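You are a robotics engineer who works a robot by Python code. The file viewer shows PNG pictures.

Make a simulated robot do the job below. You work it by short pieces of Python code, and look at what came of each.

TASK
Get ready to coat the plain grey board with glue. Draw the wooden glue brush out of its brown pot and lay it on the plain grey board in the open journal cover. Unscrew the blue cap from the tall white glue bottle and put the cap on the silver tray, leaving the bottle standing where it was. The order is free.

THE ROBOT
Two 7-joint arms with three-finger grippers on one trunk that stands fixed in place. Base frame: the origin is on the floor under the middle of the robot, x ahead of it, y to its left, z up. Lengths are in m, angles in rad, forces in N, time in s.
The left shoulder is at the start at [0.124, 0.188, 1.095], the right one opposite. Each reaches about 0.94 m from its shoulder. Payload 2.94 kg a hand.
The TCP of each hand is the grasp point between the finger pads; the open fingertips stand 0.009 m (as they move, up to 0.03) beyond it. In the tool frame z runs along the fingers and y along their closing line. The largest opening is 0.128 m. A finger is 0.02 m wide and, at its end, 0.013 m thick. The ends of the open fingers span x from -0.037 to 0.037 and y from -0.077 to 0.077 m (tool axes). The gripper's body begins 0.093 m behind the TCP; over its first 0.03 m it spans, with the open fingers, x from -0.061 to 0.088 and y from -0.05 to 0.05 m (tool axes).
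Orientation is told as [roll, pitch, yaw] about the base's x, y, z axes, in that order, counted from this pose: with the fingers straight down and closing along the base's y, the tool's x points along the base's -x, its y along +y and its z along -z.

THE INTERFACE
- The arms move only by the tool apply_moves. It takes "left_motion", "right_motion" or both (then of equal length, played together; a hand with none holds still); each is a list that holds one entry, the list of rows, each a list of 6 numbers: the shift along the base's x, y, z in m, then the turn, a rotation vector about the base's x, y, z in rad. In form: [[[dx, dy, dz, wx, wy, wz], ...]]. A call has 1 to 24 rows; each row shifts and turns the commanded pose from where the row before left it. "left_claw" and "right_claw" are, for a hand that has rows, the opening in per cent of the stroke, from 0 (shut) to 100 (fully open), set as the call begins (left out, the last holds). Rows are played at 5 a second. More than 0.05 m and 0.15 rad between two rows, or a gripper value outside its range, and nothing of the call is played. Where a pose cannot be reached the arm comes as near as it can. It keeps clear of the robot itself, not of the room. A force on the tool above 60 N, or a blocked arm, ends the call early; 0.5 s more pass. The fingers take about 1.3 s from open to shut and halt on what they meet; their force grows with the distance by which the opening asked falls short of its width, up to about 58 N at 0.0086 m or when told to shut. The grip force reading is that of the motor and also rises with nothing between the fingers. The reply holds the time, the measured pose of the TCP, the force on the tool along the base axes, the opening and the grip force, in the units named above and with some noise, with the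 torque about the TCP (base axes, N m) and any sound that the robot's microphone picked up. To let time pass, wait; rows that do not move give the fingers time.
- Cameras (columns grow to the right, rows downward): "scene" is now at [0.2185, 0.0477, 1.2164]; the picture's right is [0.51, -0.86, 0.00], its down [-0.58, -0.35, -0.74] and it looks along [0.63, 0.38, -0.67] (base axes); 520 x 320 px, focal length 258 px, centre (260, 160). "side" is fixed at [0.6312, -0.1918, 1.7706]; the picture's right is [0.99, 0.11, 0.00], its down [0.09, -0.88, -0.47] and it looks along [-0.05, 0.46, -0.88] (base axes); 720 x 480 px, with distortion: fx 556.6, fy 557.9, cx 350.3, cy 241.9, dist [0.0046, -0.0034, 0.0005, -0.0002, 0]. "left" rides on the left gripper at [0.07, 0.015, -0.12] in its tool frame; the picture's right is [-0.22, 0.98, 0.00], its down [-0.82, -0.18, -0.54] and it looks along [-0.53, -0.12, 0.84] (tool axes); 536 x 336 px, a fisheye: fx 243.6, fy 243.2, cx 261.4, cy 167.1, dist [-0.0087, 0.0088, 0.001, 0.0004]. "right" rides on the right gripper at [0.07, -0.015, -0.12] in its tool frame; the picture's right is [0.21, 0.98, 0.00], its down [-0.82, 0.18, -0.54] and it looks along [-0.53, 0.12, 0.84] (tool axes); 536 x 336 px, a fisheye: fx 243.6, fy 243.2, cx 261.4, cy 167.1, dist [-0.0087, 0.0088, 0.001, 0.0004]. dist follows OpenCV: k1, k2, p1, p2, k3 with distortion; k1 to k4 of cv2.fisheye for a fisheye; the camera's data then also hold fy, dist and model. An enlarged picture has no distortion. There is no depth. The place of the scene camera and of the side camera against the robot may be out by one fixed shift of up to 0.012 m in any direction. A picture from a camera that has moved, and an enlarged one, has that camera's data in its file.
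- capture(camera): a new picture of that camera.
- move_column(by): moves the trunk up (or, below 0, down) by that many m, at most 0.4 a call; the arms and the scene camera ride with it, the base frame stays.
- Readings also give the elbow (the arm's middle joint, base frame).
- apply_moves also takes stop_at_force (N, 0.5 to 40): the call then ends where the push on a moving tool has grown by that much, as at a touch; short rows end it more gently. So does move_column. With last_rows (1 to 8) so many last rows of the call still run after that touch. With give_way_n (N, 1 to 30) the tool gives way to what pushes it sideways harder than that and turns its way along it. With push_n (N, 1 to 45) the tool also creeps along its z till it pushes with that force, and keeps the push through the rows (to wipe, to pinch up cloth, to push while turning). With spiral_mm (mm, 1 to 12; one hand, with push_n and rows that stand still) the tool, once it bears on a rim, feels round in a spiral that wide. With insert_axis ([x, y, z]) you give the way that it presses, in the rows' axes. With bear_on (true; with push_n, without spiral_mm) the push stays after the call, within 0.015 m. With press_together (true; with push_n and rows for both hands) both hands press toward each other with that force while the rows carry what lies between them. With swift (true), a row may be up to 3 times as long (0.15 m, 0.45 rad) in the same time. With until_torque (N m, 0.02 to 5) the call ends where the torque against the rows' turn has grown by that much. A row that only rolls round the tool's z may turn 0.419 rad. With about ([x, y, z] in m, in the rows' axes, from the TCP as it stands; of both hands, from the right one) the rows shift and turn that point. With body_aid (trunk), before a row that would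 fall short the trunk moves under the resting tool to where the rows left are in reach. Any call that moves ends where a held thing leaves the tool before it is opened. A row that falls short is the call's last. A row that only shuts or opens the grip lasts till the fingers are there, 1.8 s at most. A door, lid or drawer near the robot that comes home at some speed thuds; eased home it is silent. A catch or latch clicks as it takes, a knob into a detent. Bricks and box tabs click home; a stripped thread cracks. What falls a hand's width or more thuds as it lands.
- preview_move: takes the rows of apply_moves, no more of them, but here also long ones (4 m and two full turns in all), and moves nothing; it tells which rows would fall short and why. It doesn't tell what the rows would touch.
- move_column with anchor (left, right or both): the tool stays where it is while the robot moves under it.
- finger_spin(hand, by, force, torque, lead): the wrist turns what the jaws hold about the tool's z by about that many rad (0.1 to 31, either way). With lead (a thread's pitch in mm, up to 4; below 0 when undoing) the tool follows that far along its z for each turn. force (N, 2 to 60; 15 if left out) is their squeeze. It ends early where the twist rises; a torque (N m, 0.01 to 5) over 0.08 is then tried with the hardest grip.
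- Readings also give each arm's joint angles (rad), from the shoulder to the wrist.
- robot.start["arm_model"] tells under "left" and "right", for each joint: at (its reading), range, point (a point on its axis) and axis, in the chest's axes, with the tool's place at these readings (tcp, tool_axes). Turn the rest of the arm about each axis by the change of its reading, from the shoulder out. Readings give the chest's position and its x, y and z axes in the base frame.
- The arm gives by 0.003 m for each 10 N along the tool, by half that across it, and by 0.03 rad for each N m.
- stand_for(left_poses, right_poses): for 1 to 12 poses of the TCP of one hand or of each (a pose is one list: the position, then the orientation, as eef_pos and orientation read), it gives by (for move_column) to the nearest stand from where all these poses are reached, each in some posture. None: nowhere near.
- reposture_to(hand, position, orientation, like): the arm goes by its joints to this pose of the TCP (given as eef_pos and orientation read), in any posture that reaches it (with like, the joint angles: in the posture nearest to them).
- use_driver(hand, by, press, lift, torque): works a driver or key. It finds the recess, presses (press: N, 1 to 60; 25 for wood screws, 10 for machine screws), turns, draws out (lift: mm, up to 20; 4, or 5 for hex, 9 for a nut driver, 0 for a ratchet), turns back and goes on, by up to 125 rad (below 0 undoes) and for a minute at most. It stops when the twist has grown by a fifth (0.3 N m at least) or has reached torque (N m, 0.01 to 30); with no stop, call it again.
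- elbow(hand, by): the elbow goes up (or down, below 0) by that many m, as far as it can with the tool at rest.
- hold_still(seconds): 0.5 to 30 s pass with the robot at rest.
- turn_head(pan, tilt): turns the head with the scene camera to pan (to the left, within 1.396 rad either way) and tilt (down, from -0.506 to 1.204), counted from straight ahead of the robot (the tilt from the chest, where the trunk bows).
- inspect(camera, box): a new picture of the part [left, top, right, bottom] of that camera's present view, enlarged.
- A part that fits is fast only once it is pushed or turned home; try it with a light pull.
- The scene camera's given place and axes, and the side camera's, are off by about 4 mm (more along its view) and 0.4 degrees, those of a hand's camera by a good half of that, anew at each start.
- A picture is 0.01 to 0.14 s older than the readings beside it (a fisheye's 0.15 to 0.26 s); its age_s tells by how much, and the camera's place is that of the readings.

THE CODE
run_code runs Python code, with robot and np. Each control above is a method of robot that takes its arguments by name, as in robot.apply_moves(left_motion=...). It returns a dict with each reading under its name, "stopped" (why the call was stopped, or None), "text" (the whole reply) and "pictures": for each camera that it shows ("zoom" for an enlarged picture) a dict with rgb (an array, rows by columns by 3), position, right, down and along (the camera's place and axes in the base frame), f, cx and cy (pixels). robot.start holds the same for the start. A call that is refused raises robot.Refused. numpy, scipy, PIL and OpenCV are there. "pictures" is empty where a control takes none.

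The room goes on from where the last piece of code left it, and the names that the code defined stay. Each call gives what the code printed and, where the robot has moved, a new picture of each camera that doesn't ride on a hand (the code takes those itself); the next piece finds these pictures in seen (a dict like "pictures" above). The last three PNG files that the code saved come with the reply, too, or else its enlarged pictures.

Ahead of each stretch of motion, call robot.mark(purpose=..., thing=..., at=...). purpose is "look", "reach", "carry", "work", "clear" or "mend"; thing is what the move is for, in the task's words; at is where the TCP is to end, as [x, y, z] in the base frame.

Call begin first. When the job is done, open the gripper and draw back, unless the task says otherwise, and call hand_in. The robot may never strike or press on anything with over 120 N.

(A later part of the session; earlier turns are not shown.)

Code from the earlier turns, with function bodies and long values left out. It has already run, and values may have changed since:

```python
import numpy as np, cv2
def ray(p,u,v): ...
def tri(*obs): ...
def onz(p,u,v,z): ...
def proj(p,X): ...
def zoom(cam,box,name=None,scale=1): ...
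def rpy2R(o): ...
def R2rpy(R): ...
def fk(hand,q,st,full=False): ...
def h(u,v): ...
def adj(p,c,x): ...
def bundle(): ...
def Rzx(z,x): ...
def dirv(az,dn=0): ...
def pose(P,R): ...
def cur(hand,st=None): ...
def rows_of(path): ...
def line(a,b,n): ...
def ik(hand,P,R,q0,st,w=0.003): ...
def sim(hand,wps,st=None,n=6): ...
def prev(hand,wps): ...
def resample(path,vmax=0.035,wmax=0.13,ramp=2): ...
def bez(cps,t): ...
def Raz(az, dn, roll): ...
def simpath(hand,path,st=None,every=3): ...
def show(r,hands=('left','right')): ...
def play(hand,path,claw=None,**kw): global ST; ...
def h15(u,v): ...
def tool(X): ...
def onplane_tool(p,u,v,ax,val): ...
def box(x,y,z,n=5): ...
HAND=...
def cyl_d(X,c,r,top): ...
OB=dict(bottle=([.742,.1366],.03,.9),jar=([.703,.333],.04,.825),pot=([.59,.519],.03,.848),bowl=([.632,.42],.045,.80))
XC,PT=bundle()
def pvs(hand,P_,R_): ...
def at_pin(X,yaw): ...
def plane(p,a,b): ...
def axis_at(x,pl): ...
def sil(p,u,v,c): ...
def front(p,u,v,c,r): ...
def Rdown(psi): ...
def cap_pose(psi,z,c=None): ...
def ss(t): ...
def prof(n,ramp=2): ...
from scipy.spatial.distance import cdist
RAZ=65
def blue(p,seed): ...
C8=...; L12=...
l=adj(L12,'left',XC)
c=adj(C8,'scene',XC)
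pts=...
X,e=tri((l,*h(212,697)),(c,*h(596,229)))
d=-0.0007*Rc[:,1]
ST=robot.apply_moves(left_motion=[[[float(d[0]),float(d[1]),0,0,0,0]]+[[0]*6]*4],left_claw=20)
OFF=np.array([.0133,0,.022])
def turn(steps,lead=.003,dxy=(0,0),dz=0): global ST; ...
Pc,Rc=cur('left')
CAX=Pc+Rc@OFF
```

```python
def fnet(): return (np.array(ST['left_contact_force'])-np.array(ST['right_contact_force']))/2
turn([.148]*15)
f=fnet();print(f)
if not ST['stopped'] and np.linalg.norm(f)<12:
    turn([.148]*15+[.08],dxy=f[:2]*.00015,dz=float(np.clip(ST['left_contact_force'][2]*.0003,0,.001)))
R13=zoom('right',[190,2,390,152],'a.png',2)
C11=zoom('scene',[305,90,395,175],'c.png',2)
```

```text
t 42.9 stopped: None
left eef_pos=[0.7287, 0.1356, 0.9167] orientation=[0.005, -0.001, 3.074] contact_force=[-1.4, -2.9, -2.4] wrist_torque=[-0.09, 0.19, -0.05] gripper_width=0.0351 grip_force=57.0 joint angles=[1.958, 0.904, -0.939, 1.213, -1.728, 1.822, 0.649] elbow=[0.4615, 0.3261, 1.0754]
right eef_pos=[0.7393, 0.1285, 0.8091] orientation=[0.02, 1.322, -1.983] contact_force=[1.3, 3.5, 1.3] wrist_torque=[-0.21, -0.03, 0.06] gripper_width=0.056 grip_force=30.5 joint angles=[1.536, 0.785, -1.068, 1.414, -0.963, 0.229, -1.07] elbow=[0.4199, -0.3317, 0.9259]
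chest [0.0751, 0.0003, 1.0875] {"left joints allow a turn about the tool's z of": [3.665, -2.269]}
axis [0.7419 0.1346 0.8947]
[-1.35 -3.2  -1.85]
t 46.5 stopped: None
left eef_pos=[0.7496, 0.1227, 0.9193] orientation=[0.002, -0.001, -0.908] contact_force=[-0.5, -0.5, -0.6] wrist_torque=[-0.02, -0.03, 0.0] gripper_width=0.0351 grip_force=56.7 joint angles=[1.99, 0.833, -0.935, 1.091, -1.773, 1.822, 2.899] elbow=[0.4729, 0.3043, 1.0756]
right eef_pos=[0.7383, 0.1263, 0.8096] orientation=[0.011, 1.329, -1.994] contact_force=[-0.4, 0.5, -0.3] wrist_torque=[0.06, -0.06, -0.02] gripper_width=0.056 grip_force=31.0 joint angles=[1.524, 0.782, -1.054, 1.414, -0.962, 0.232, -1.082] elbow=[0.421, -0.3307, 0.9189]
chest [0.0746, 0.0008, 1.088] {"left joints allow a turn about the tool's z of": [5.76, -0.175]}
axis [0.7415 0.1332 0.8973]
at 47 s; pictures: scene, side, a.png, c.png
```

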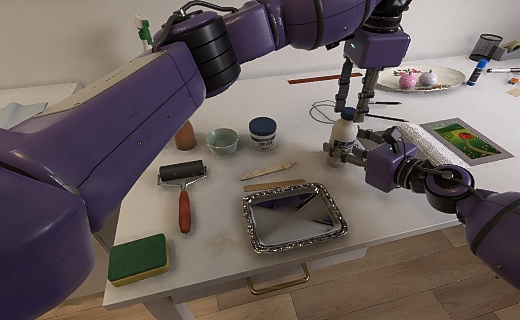

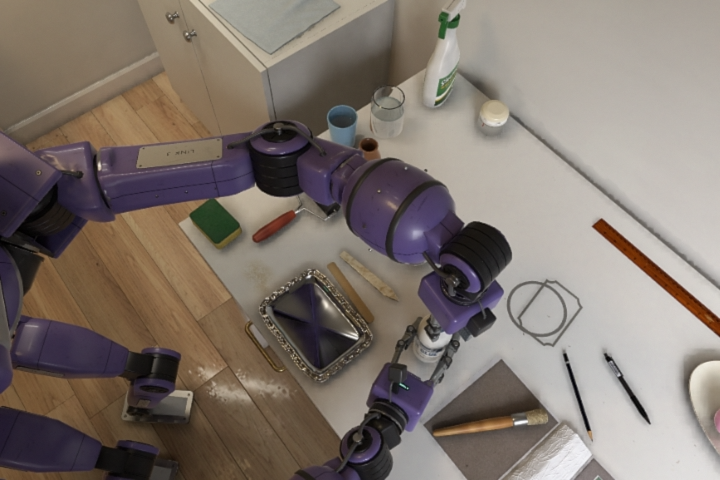

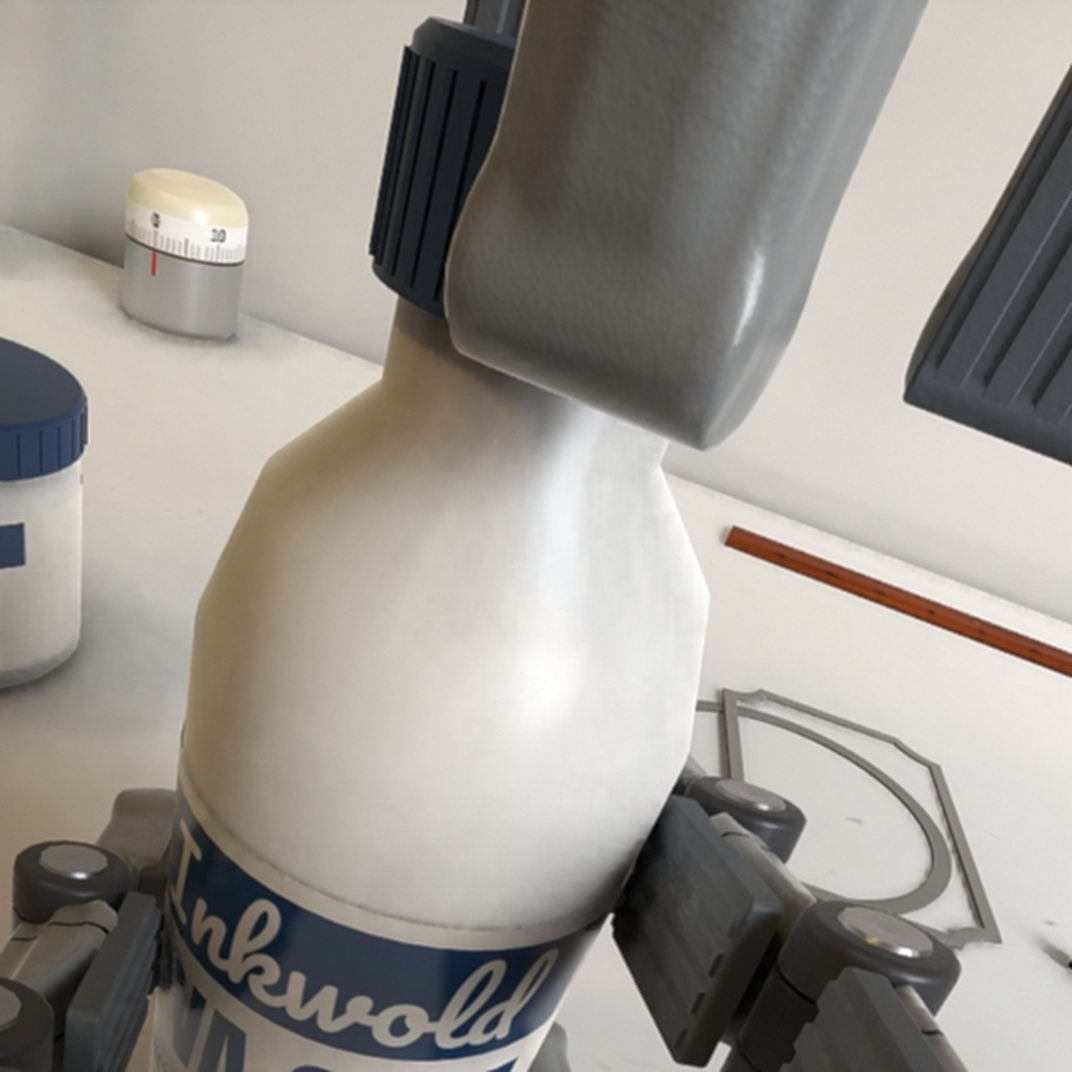

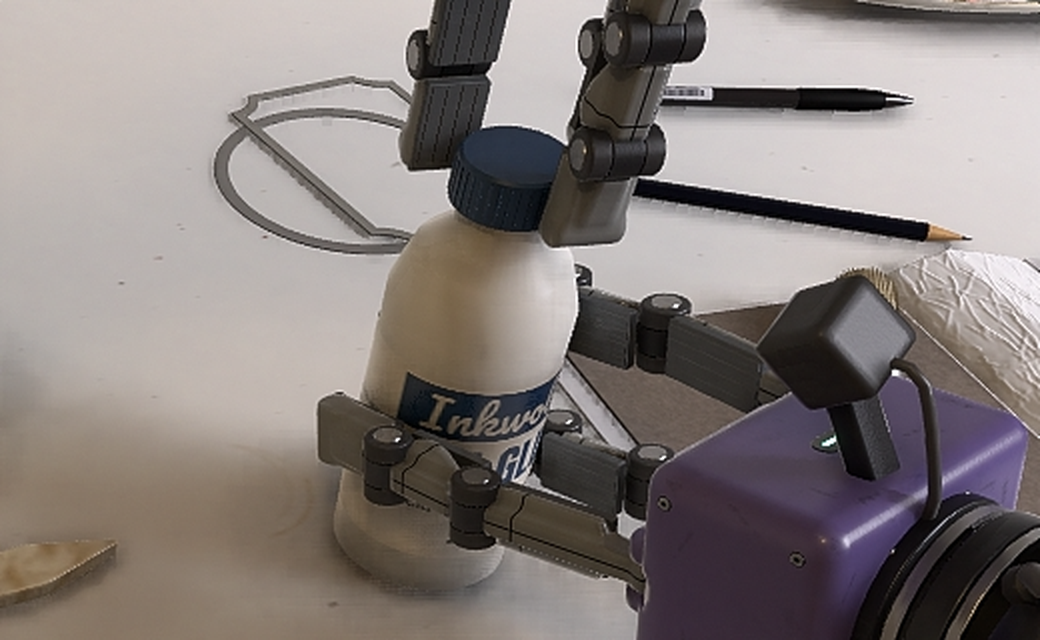

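```python
Pc,Rc=cur('left')
robot.mark(purpose='work',thing='blue cap',at=[float(v) for v in Pc+[0,0,.024]])
ST=robot.apply_moves(left_motion=[[[0,0,z,0,0,0] for z in (.0015,.0015,.002,.002,.003,.004,.005,.005)]],stop_at_force=5);show(ST)
L15=zoom('left',[195,50,345,190],'a.png',1.5)
C12=zoom('scene',[305,80,395,175],'b.png',2)
S12=zoom('side',[245,255,395,395],'c.png',1.5)
```

```text
t 48.5 stopped: None
left eef_pos=[0.7508, 0.1211, 0.9416] orientation=[0.001, -0.004, -0.909] contact_force=[-0.5, 0.8, -0.7] wrist_torque=[0.02, -0.01, -0.01] gripper_width=0.0351 grip_force=56.6 joint angles=[2.032, 0.827, -0.932, 1.059, -1.765, 1.852, 2.885] elbow=[0.4778, 0.2952, 1.0913]
right eef_pos=[0.7383, 0.1262, 0.8096] orientation=[0.012, 1.329, -1.993] contact_force=[-0.5, -0.2, -0.1] wrist_torque=[0.01, -0.03, -0.02] gripper_width=0.056 grip_force=31.2 joint angles=[1.525, 0.782, -1.056, 1.414, -0.962, 0.232, -1.08] elbow=[0.421, -0.3307, 0.9189]
chest [0.0745, 0.0007, 1.088] {"left joints allow a turn about the tool's z of": [2.094, -0.175]}
at 49 s; pictures: scene, side, a.png, b.png, c.png
```

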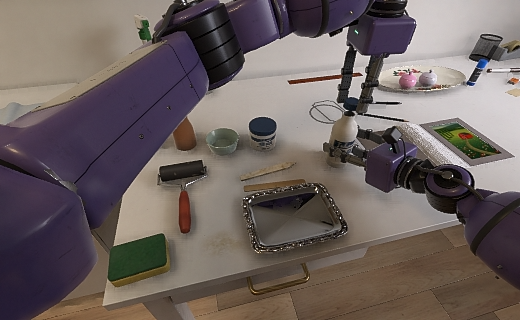

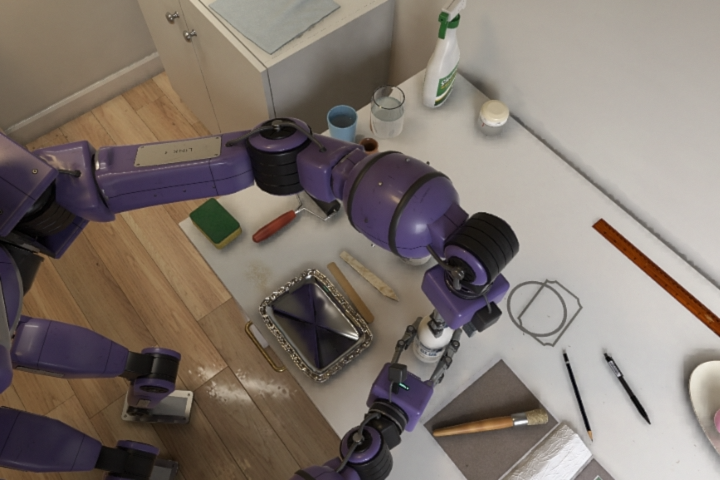

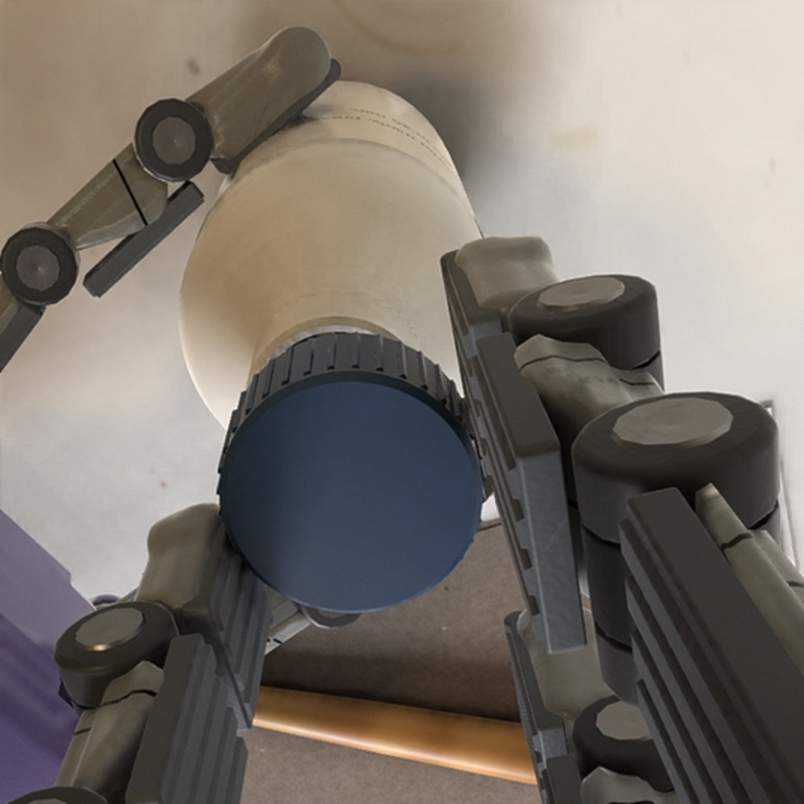

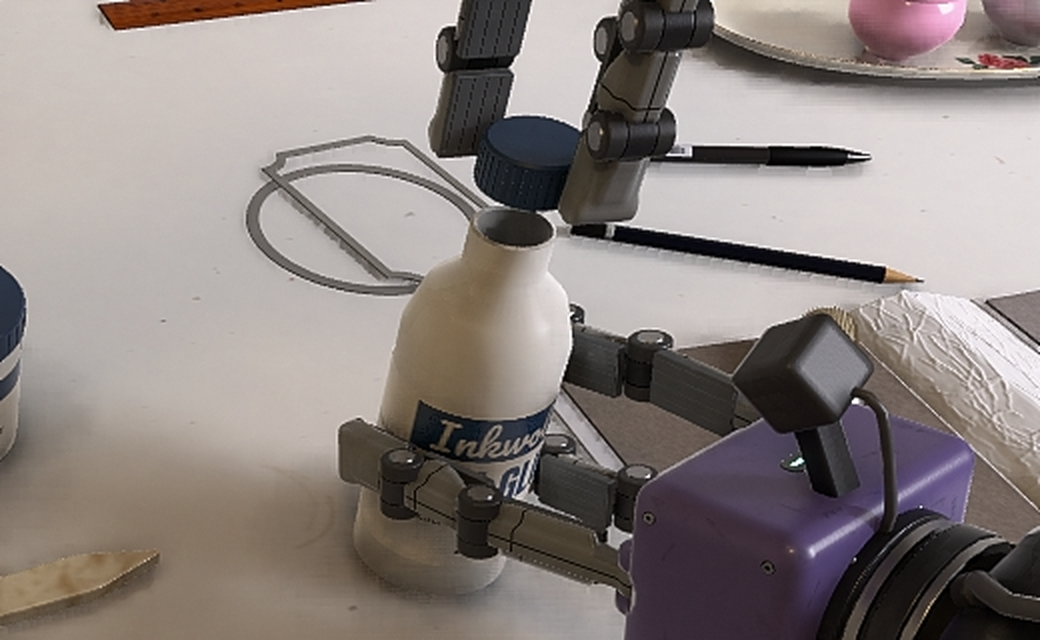

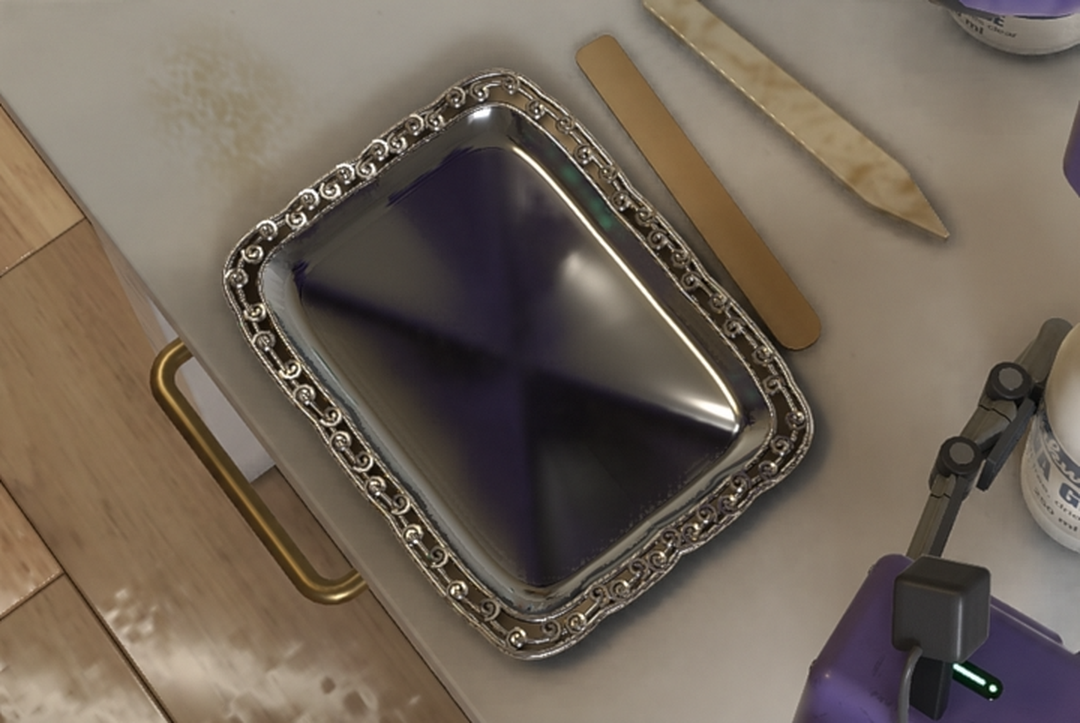

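```python
TC=onz(adj(S12,'side',XC),*h15(517,365),.752);print(TC)
Pc,Rc=cur('left')
psi0=np.degrees(np.arctan2(Rc[1,0],Rc[0,0]));psi1=75
tgt=cap_pose(psi1,.752+.031+.016,TC+.006*dirv(psi1))
curve=[(bez([Pc,Pc+[-.06,.015,.035],tgt[0]+[.01,0,.16],tgt[0]],t),Rdown(psi0+(psi1-psi0)*min(1,t/.85))) for t in np.linspace(0,1,31)];curve[0]=(Pc,Rc)
path=resample(curve,vmax=.03,wmax=.12,ramp=2)
Pr,Rr=cur('right')
print(len(path),'bottle',min(cyl_d(HAND@R.T+P,*OB['bottle']) for P,R in curve),'hands',min(float(cdist(HAND@R.T+P,HAND@Rr.T+Pr).min()) for P,R in curve))
pv=robot.preview_move(left_motion=[rows_of(path+[(tgt[0]-[0,0,.02],tgt[1])])])['text'];print(pv)
if pv.startswith('every'):
    robot.mark(purpose='carry',thing='blue cap',at=[float(v) for v in tgt[0]-[0,0,.016]])
    play('left',path,claw=24);print(tgt[0])
    L16=zoom('left',[150,20,390,230],'a.png',1.5)
    C13=zoom('scene',[240,160,355,260],'b.png',2)
    S13=zoom('side',[245,255,395,395],'c.png',1.5)
```

```text
[0.5251 0.1515 0.752 ]
14 bottle 0.011432255557558113 hands 0.008537430044475512
every row is in reach
t 51.5 stopped: None
left eef_pos=[0.5227, 0.1486, 0.8216] orientation=[-0.002, 0.003, -1.829] contact_force=[0.3, 0.2, 0.6] wrist_torque=[0.02, -0.01, -0.01] gripper_width=0.0351 grip_force=20.2 joint angles=[1.74, 1.293, -1.096, 2.103, -1.627, 1.553, 2.534] elbow=[0.3788, 0.4501, 1.0671]
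chest [0.076, 0.0002, 1.0871] {"left joints allow a turn about the tool's z of": [5.411, -0.349]}
[0.5232 0.1444 0.821 ]
at 52 s; pictures: scene, side, a.png, b.png, c.png
```

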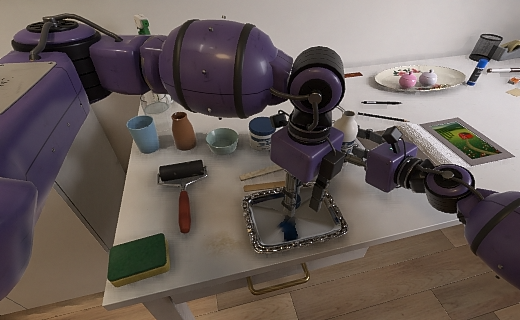

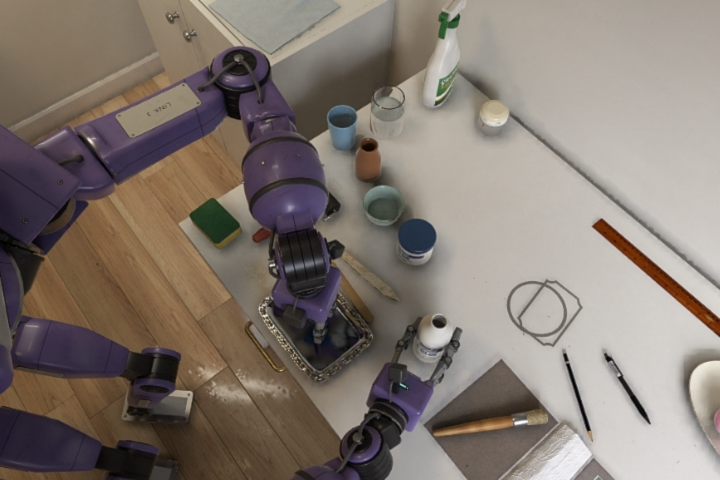

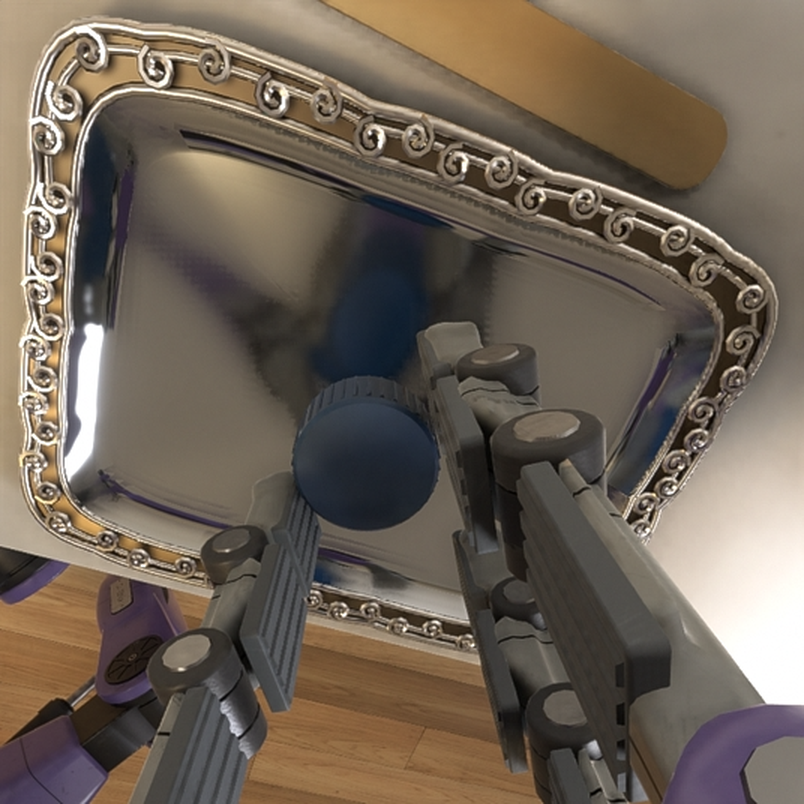

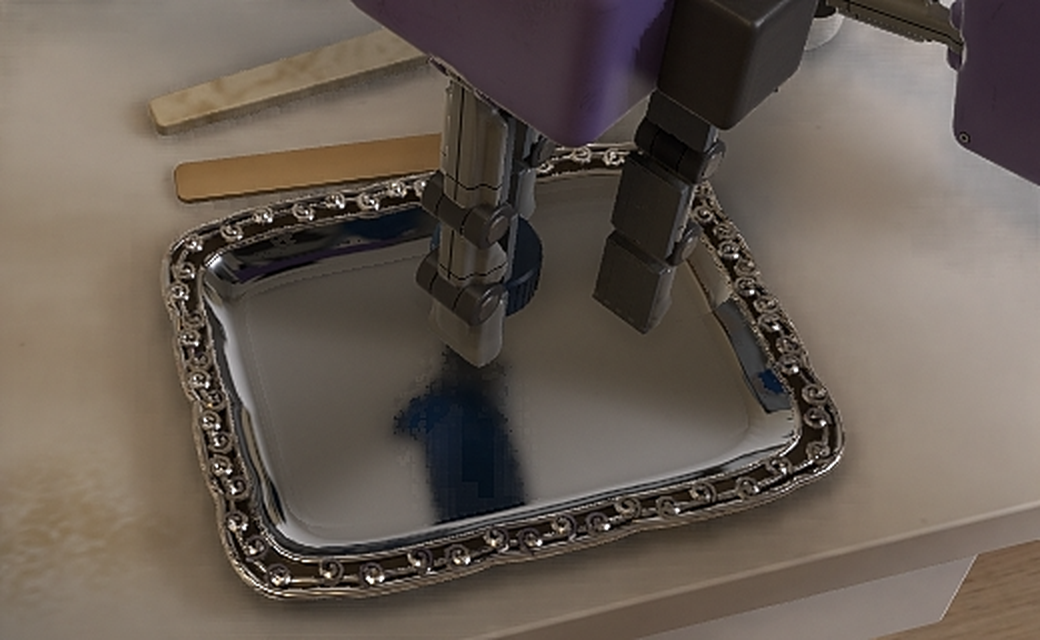

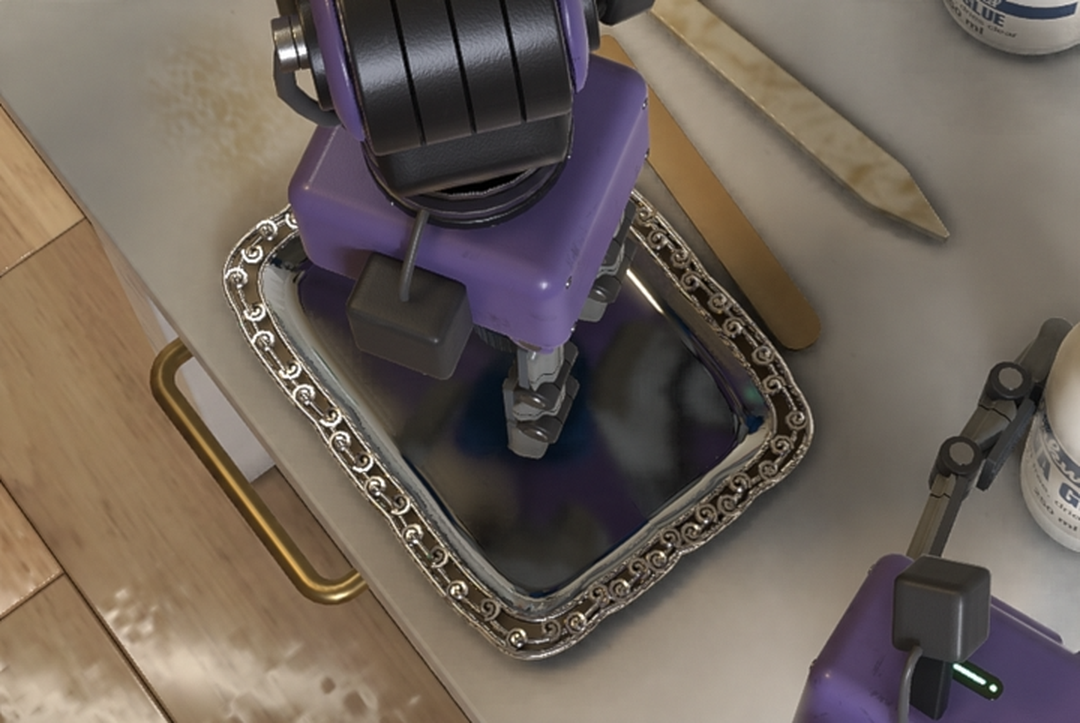

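```python
robot.mark(purpose='carry',thing='blue cap',at=[.5227,.1486,.783])
ST=robot.apply_moves(left_motion=[[[0,0,-.015,0,0,0]]*2+[[0,0,-.0015,0,0,0]]*11],stop_at_force=2.5);show(ST,('left',))
L17=zoom('left',[150,20,390,230],'a.png',1.5)
C14=zoom('scene',[240,160,355,260],'b.png',2)
```

```text
t 54.8 stopped: stopped in row 10 (left hand): the force on the tool changed by as much as was asked; the commanded pose now lies on the row's line, as far along as the tool got
left eef_pos=[0.5221, 0.147, 0.781] orientation=[-0.002, 0.003, -1.829] contact_force=[-0.9, -0.1, -0.9] wrist_torque=[0.0, -0.03, 0.04] gripper_width=0.0351 grip_force=20.3 joint angles=[1.676, 1.262, -1.126, 2.086, -1.707, 1.504, 2.534] elbow=[0.3795, 0.4498, 1.0476]
chest [0.076, 0.0002, 1.087] {"left joints allow a turn about the tool's z of": [5.411, -0.524], 'stopped in row 10 (left hand)': "the force on the tool changed by as much as was asked; the commanded pose now lies on the row's line, as far along as the tool got"}
at 55 s; pictures: scene, side, a.png, b.png
```

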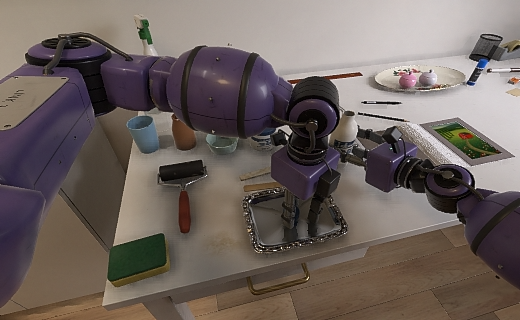

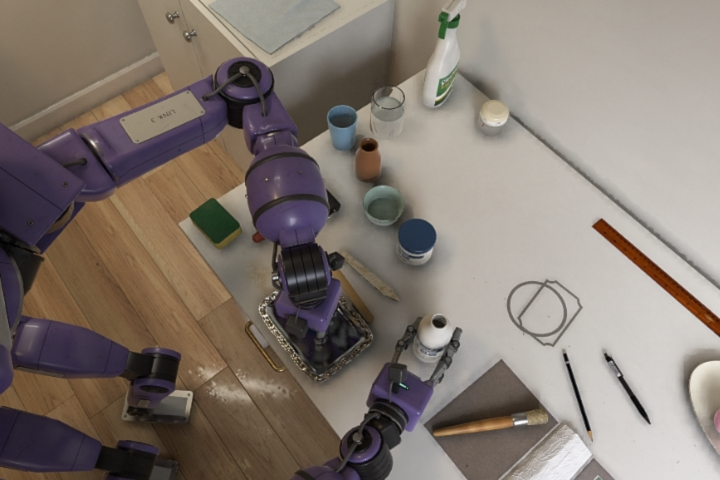

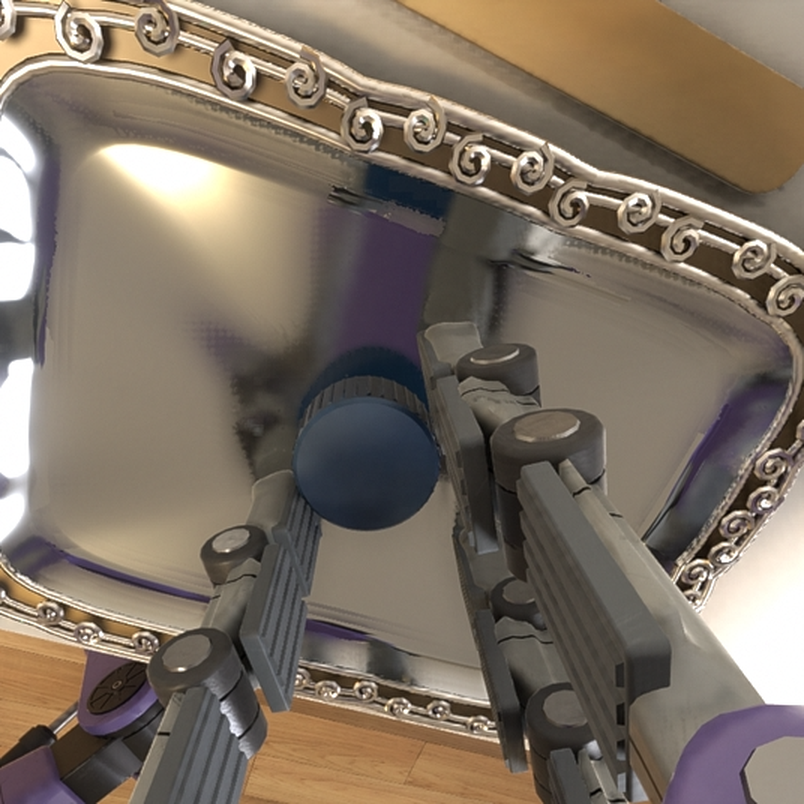

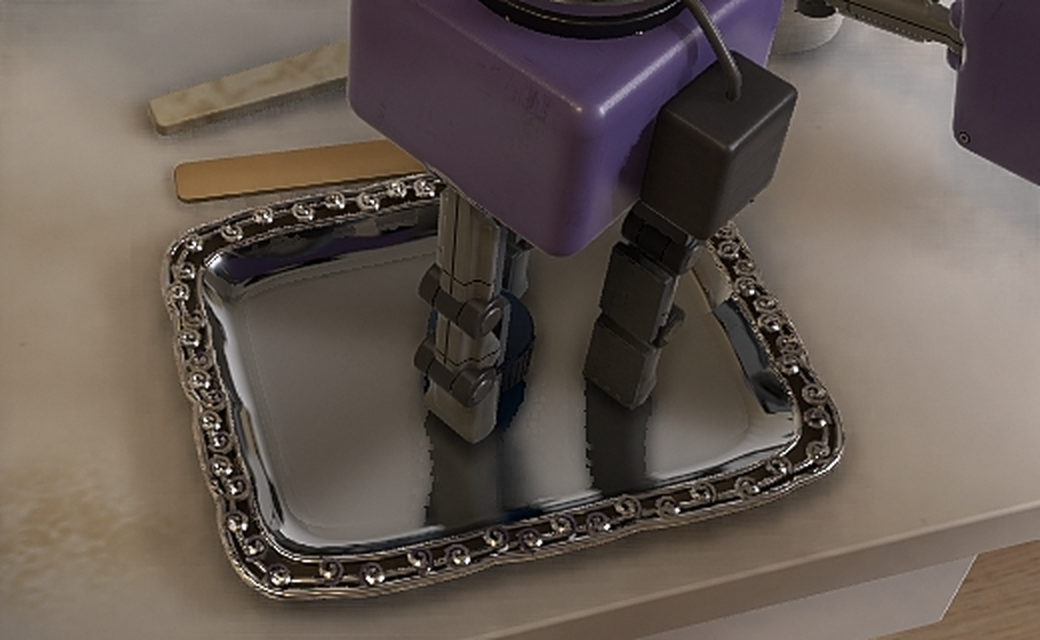

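```python
Pc,Rc=cur('left');Pr,Rr=cur('right')
eL=Pc+[-.02,.04,.18];eR=Pr-.13*dirv(RAZ)+[0,0,.09]
LP=[(bez([Pc,Pc+[0,0,.11],eL],t),Rc) for t in prof(9,2)]
RP=[(bez([Pr,Pr-.09*dirv(RAZ)+[0,0,.02],eR],t),Rr) for t in prof(9,2)]
lr,rr=rows_of(LP),rows_of(RP)
pv=robot.preview_move(left_motion=[lr],right_motion=[rr])['text'];print(pv)
if pv.startswith('every'):
    robot.mark(purpose='clear',thing='blue cap and tall white glue bottle',at=[float(v) for v in eL])
    ST=robot.apply_moves(left_motion=[[[0]*6]],right_motion=[[[0]*6]],left_claw=42,right_claw=72);show(ST)
    if ST['left_gripper_width']>.048 and ST['right_gripper_width']>.08:
        ST=robot.apply_moves(left_motion=[lr],right_motion=[rr]);show(ST)
    S14=zoom('side',[380,280,480,380],'a.png')
    S15=zoom('side',[410,340,620,480],'b.png')
    C15=zoom('scene',[230,95,400,260],'c.png',2)
```

```text
every row is in reach
t 55.8 stopped: None
left eef_pos=[0.522, 0.1468, 0.7818] orientation=[-0.002, 0.003, -1.829] contact_force=[-0.6, 0.0, 0.2] wrist_torque=[-0.01, -0.03, -0.01] gripper_width=0.0542 grip_force=0.0 joint angles=[1.674, 1.264, -1.126, 2.087, -1.707, 1.503, 2.532] elbow=[0.3803, 0.452, 1.0496]
right eef_pos=[0.7382, 0.1263, 0.8096] orientation=[0.011, 1.329, -1.995] contact_force=[-0.7, -0.2, -0.4] wrist_torque=[0.0, -0.02, -0.05] gripper_width=0.0923 grip_force=0.1 joint angles=[1.527, 0.784, -1.059, 1.415, -0.962, 0.23, -1.077] elbow=[0.421, -0.3307, 0.9189]
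chest [0.076, 0.0002, 1.087] {'left_mean force': [-0.2, -0.01, -0.27], 'right_mean force': [-0.22, 0.1, -0.23], "left joints allow a turn about the tool's z of": [5.411, -0.524], "right joints allow a turn about the tool's z of": [0.873, -2.094]}
t 58.1 stopped: None
left eef_pos=[0.5009, 0.186, 0.9619] orientation=[-0.002, 0.003, -1.829] contact_force=[0.3, -0.1, -0.7] wrist_torque=[-0.01, 0.01, -0.01] gripper_width=0.0542 grip_force=0.1 joint angles=[1.939, 1.464, -0.942, 2.131, -1.316, 1.749, 2.484] elbow=[0.3423, 0.4763, 1.1342]
right eef_pos=[0.6842, 0.0106, 0.8983] orientation=[0.011, 1.328, -1.997] contact_force=[0.3, -0.5, -1.1] wrist_torque=[0.03, -0.01, 0.01] gripper_width=0.0923 grip_force=0.1 joint angles=[1.496, 1.21, -1.0, 1.817, -0.906, 0.237, -0.934] elbow=[0.3656, -0.4544, 0.9945]
chest [0.0769, -0.0005, 1.0814] {"left joints allow a turn about the tool's z of": [5.411, -0.524], "right joints allow a turn about the tool's z of": [0.873, -2.269]}
at 58 s; pictures: scene, side, a.png, b.png, c.png
```

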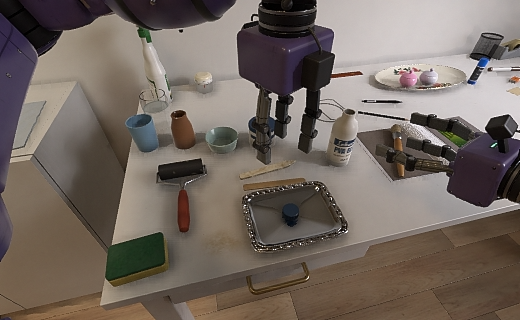

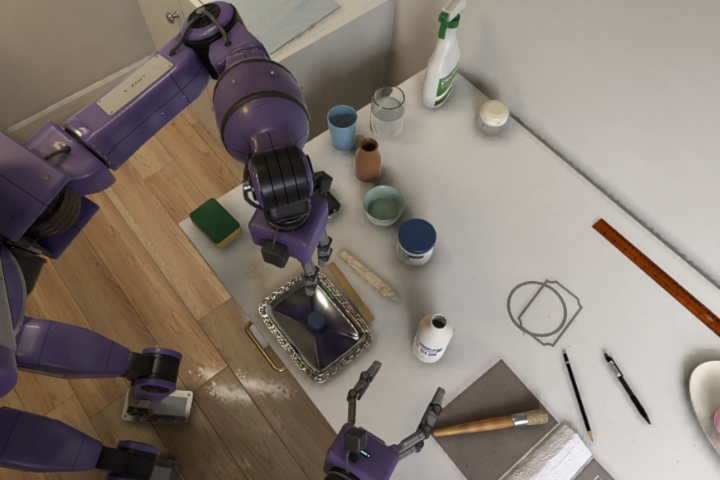

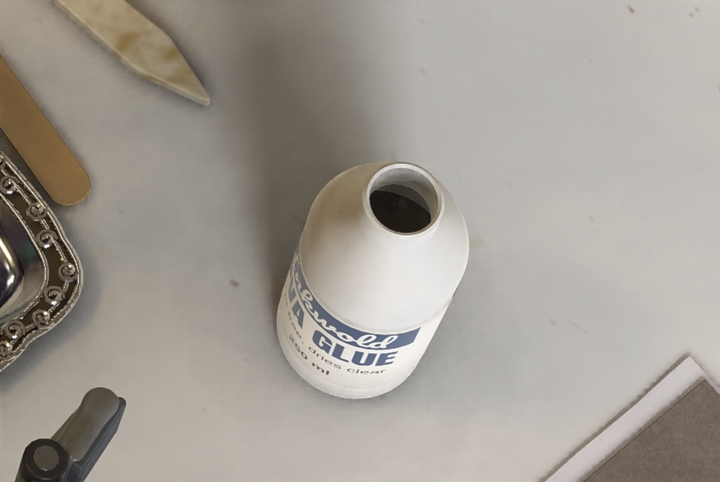

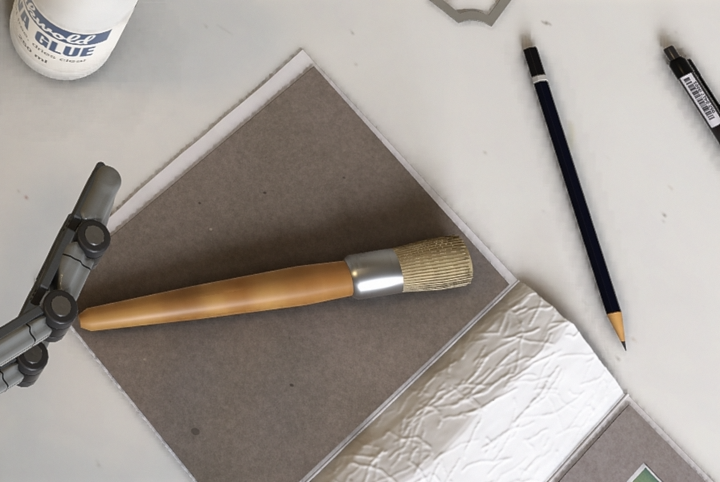

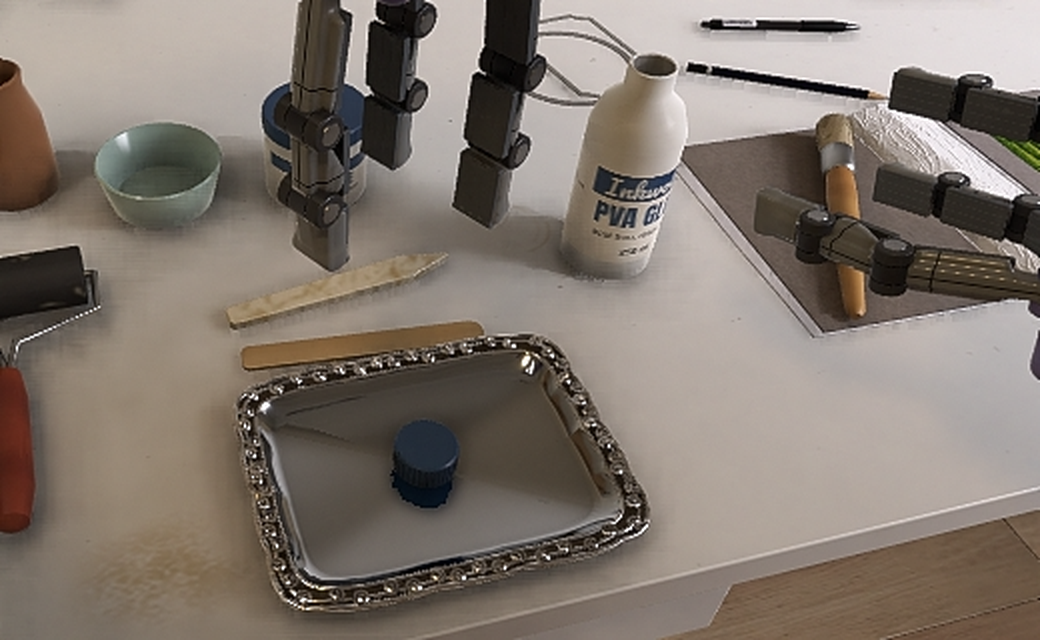

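Request:
hand_in()

```text
Handed in.
```

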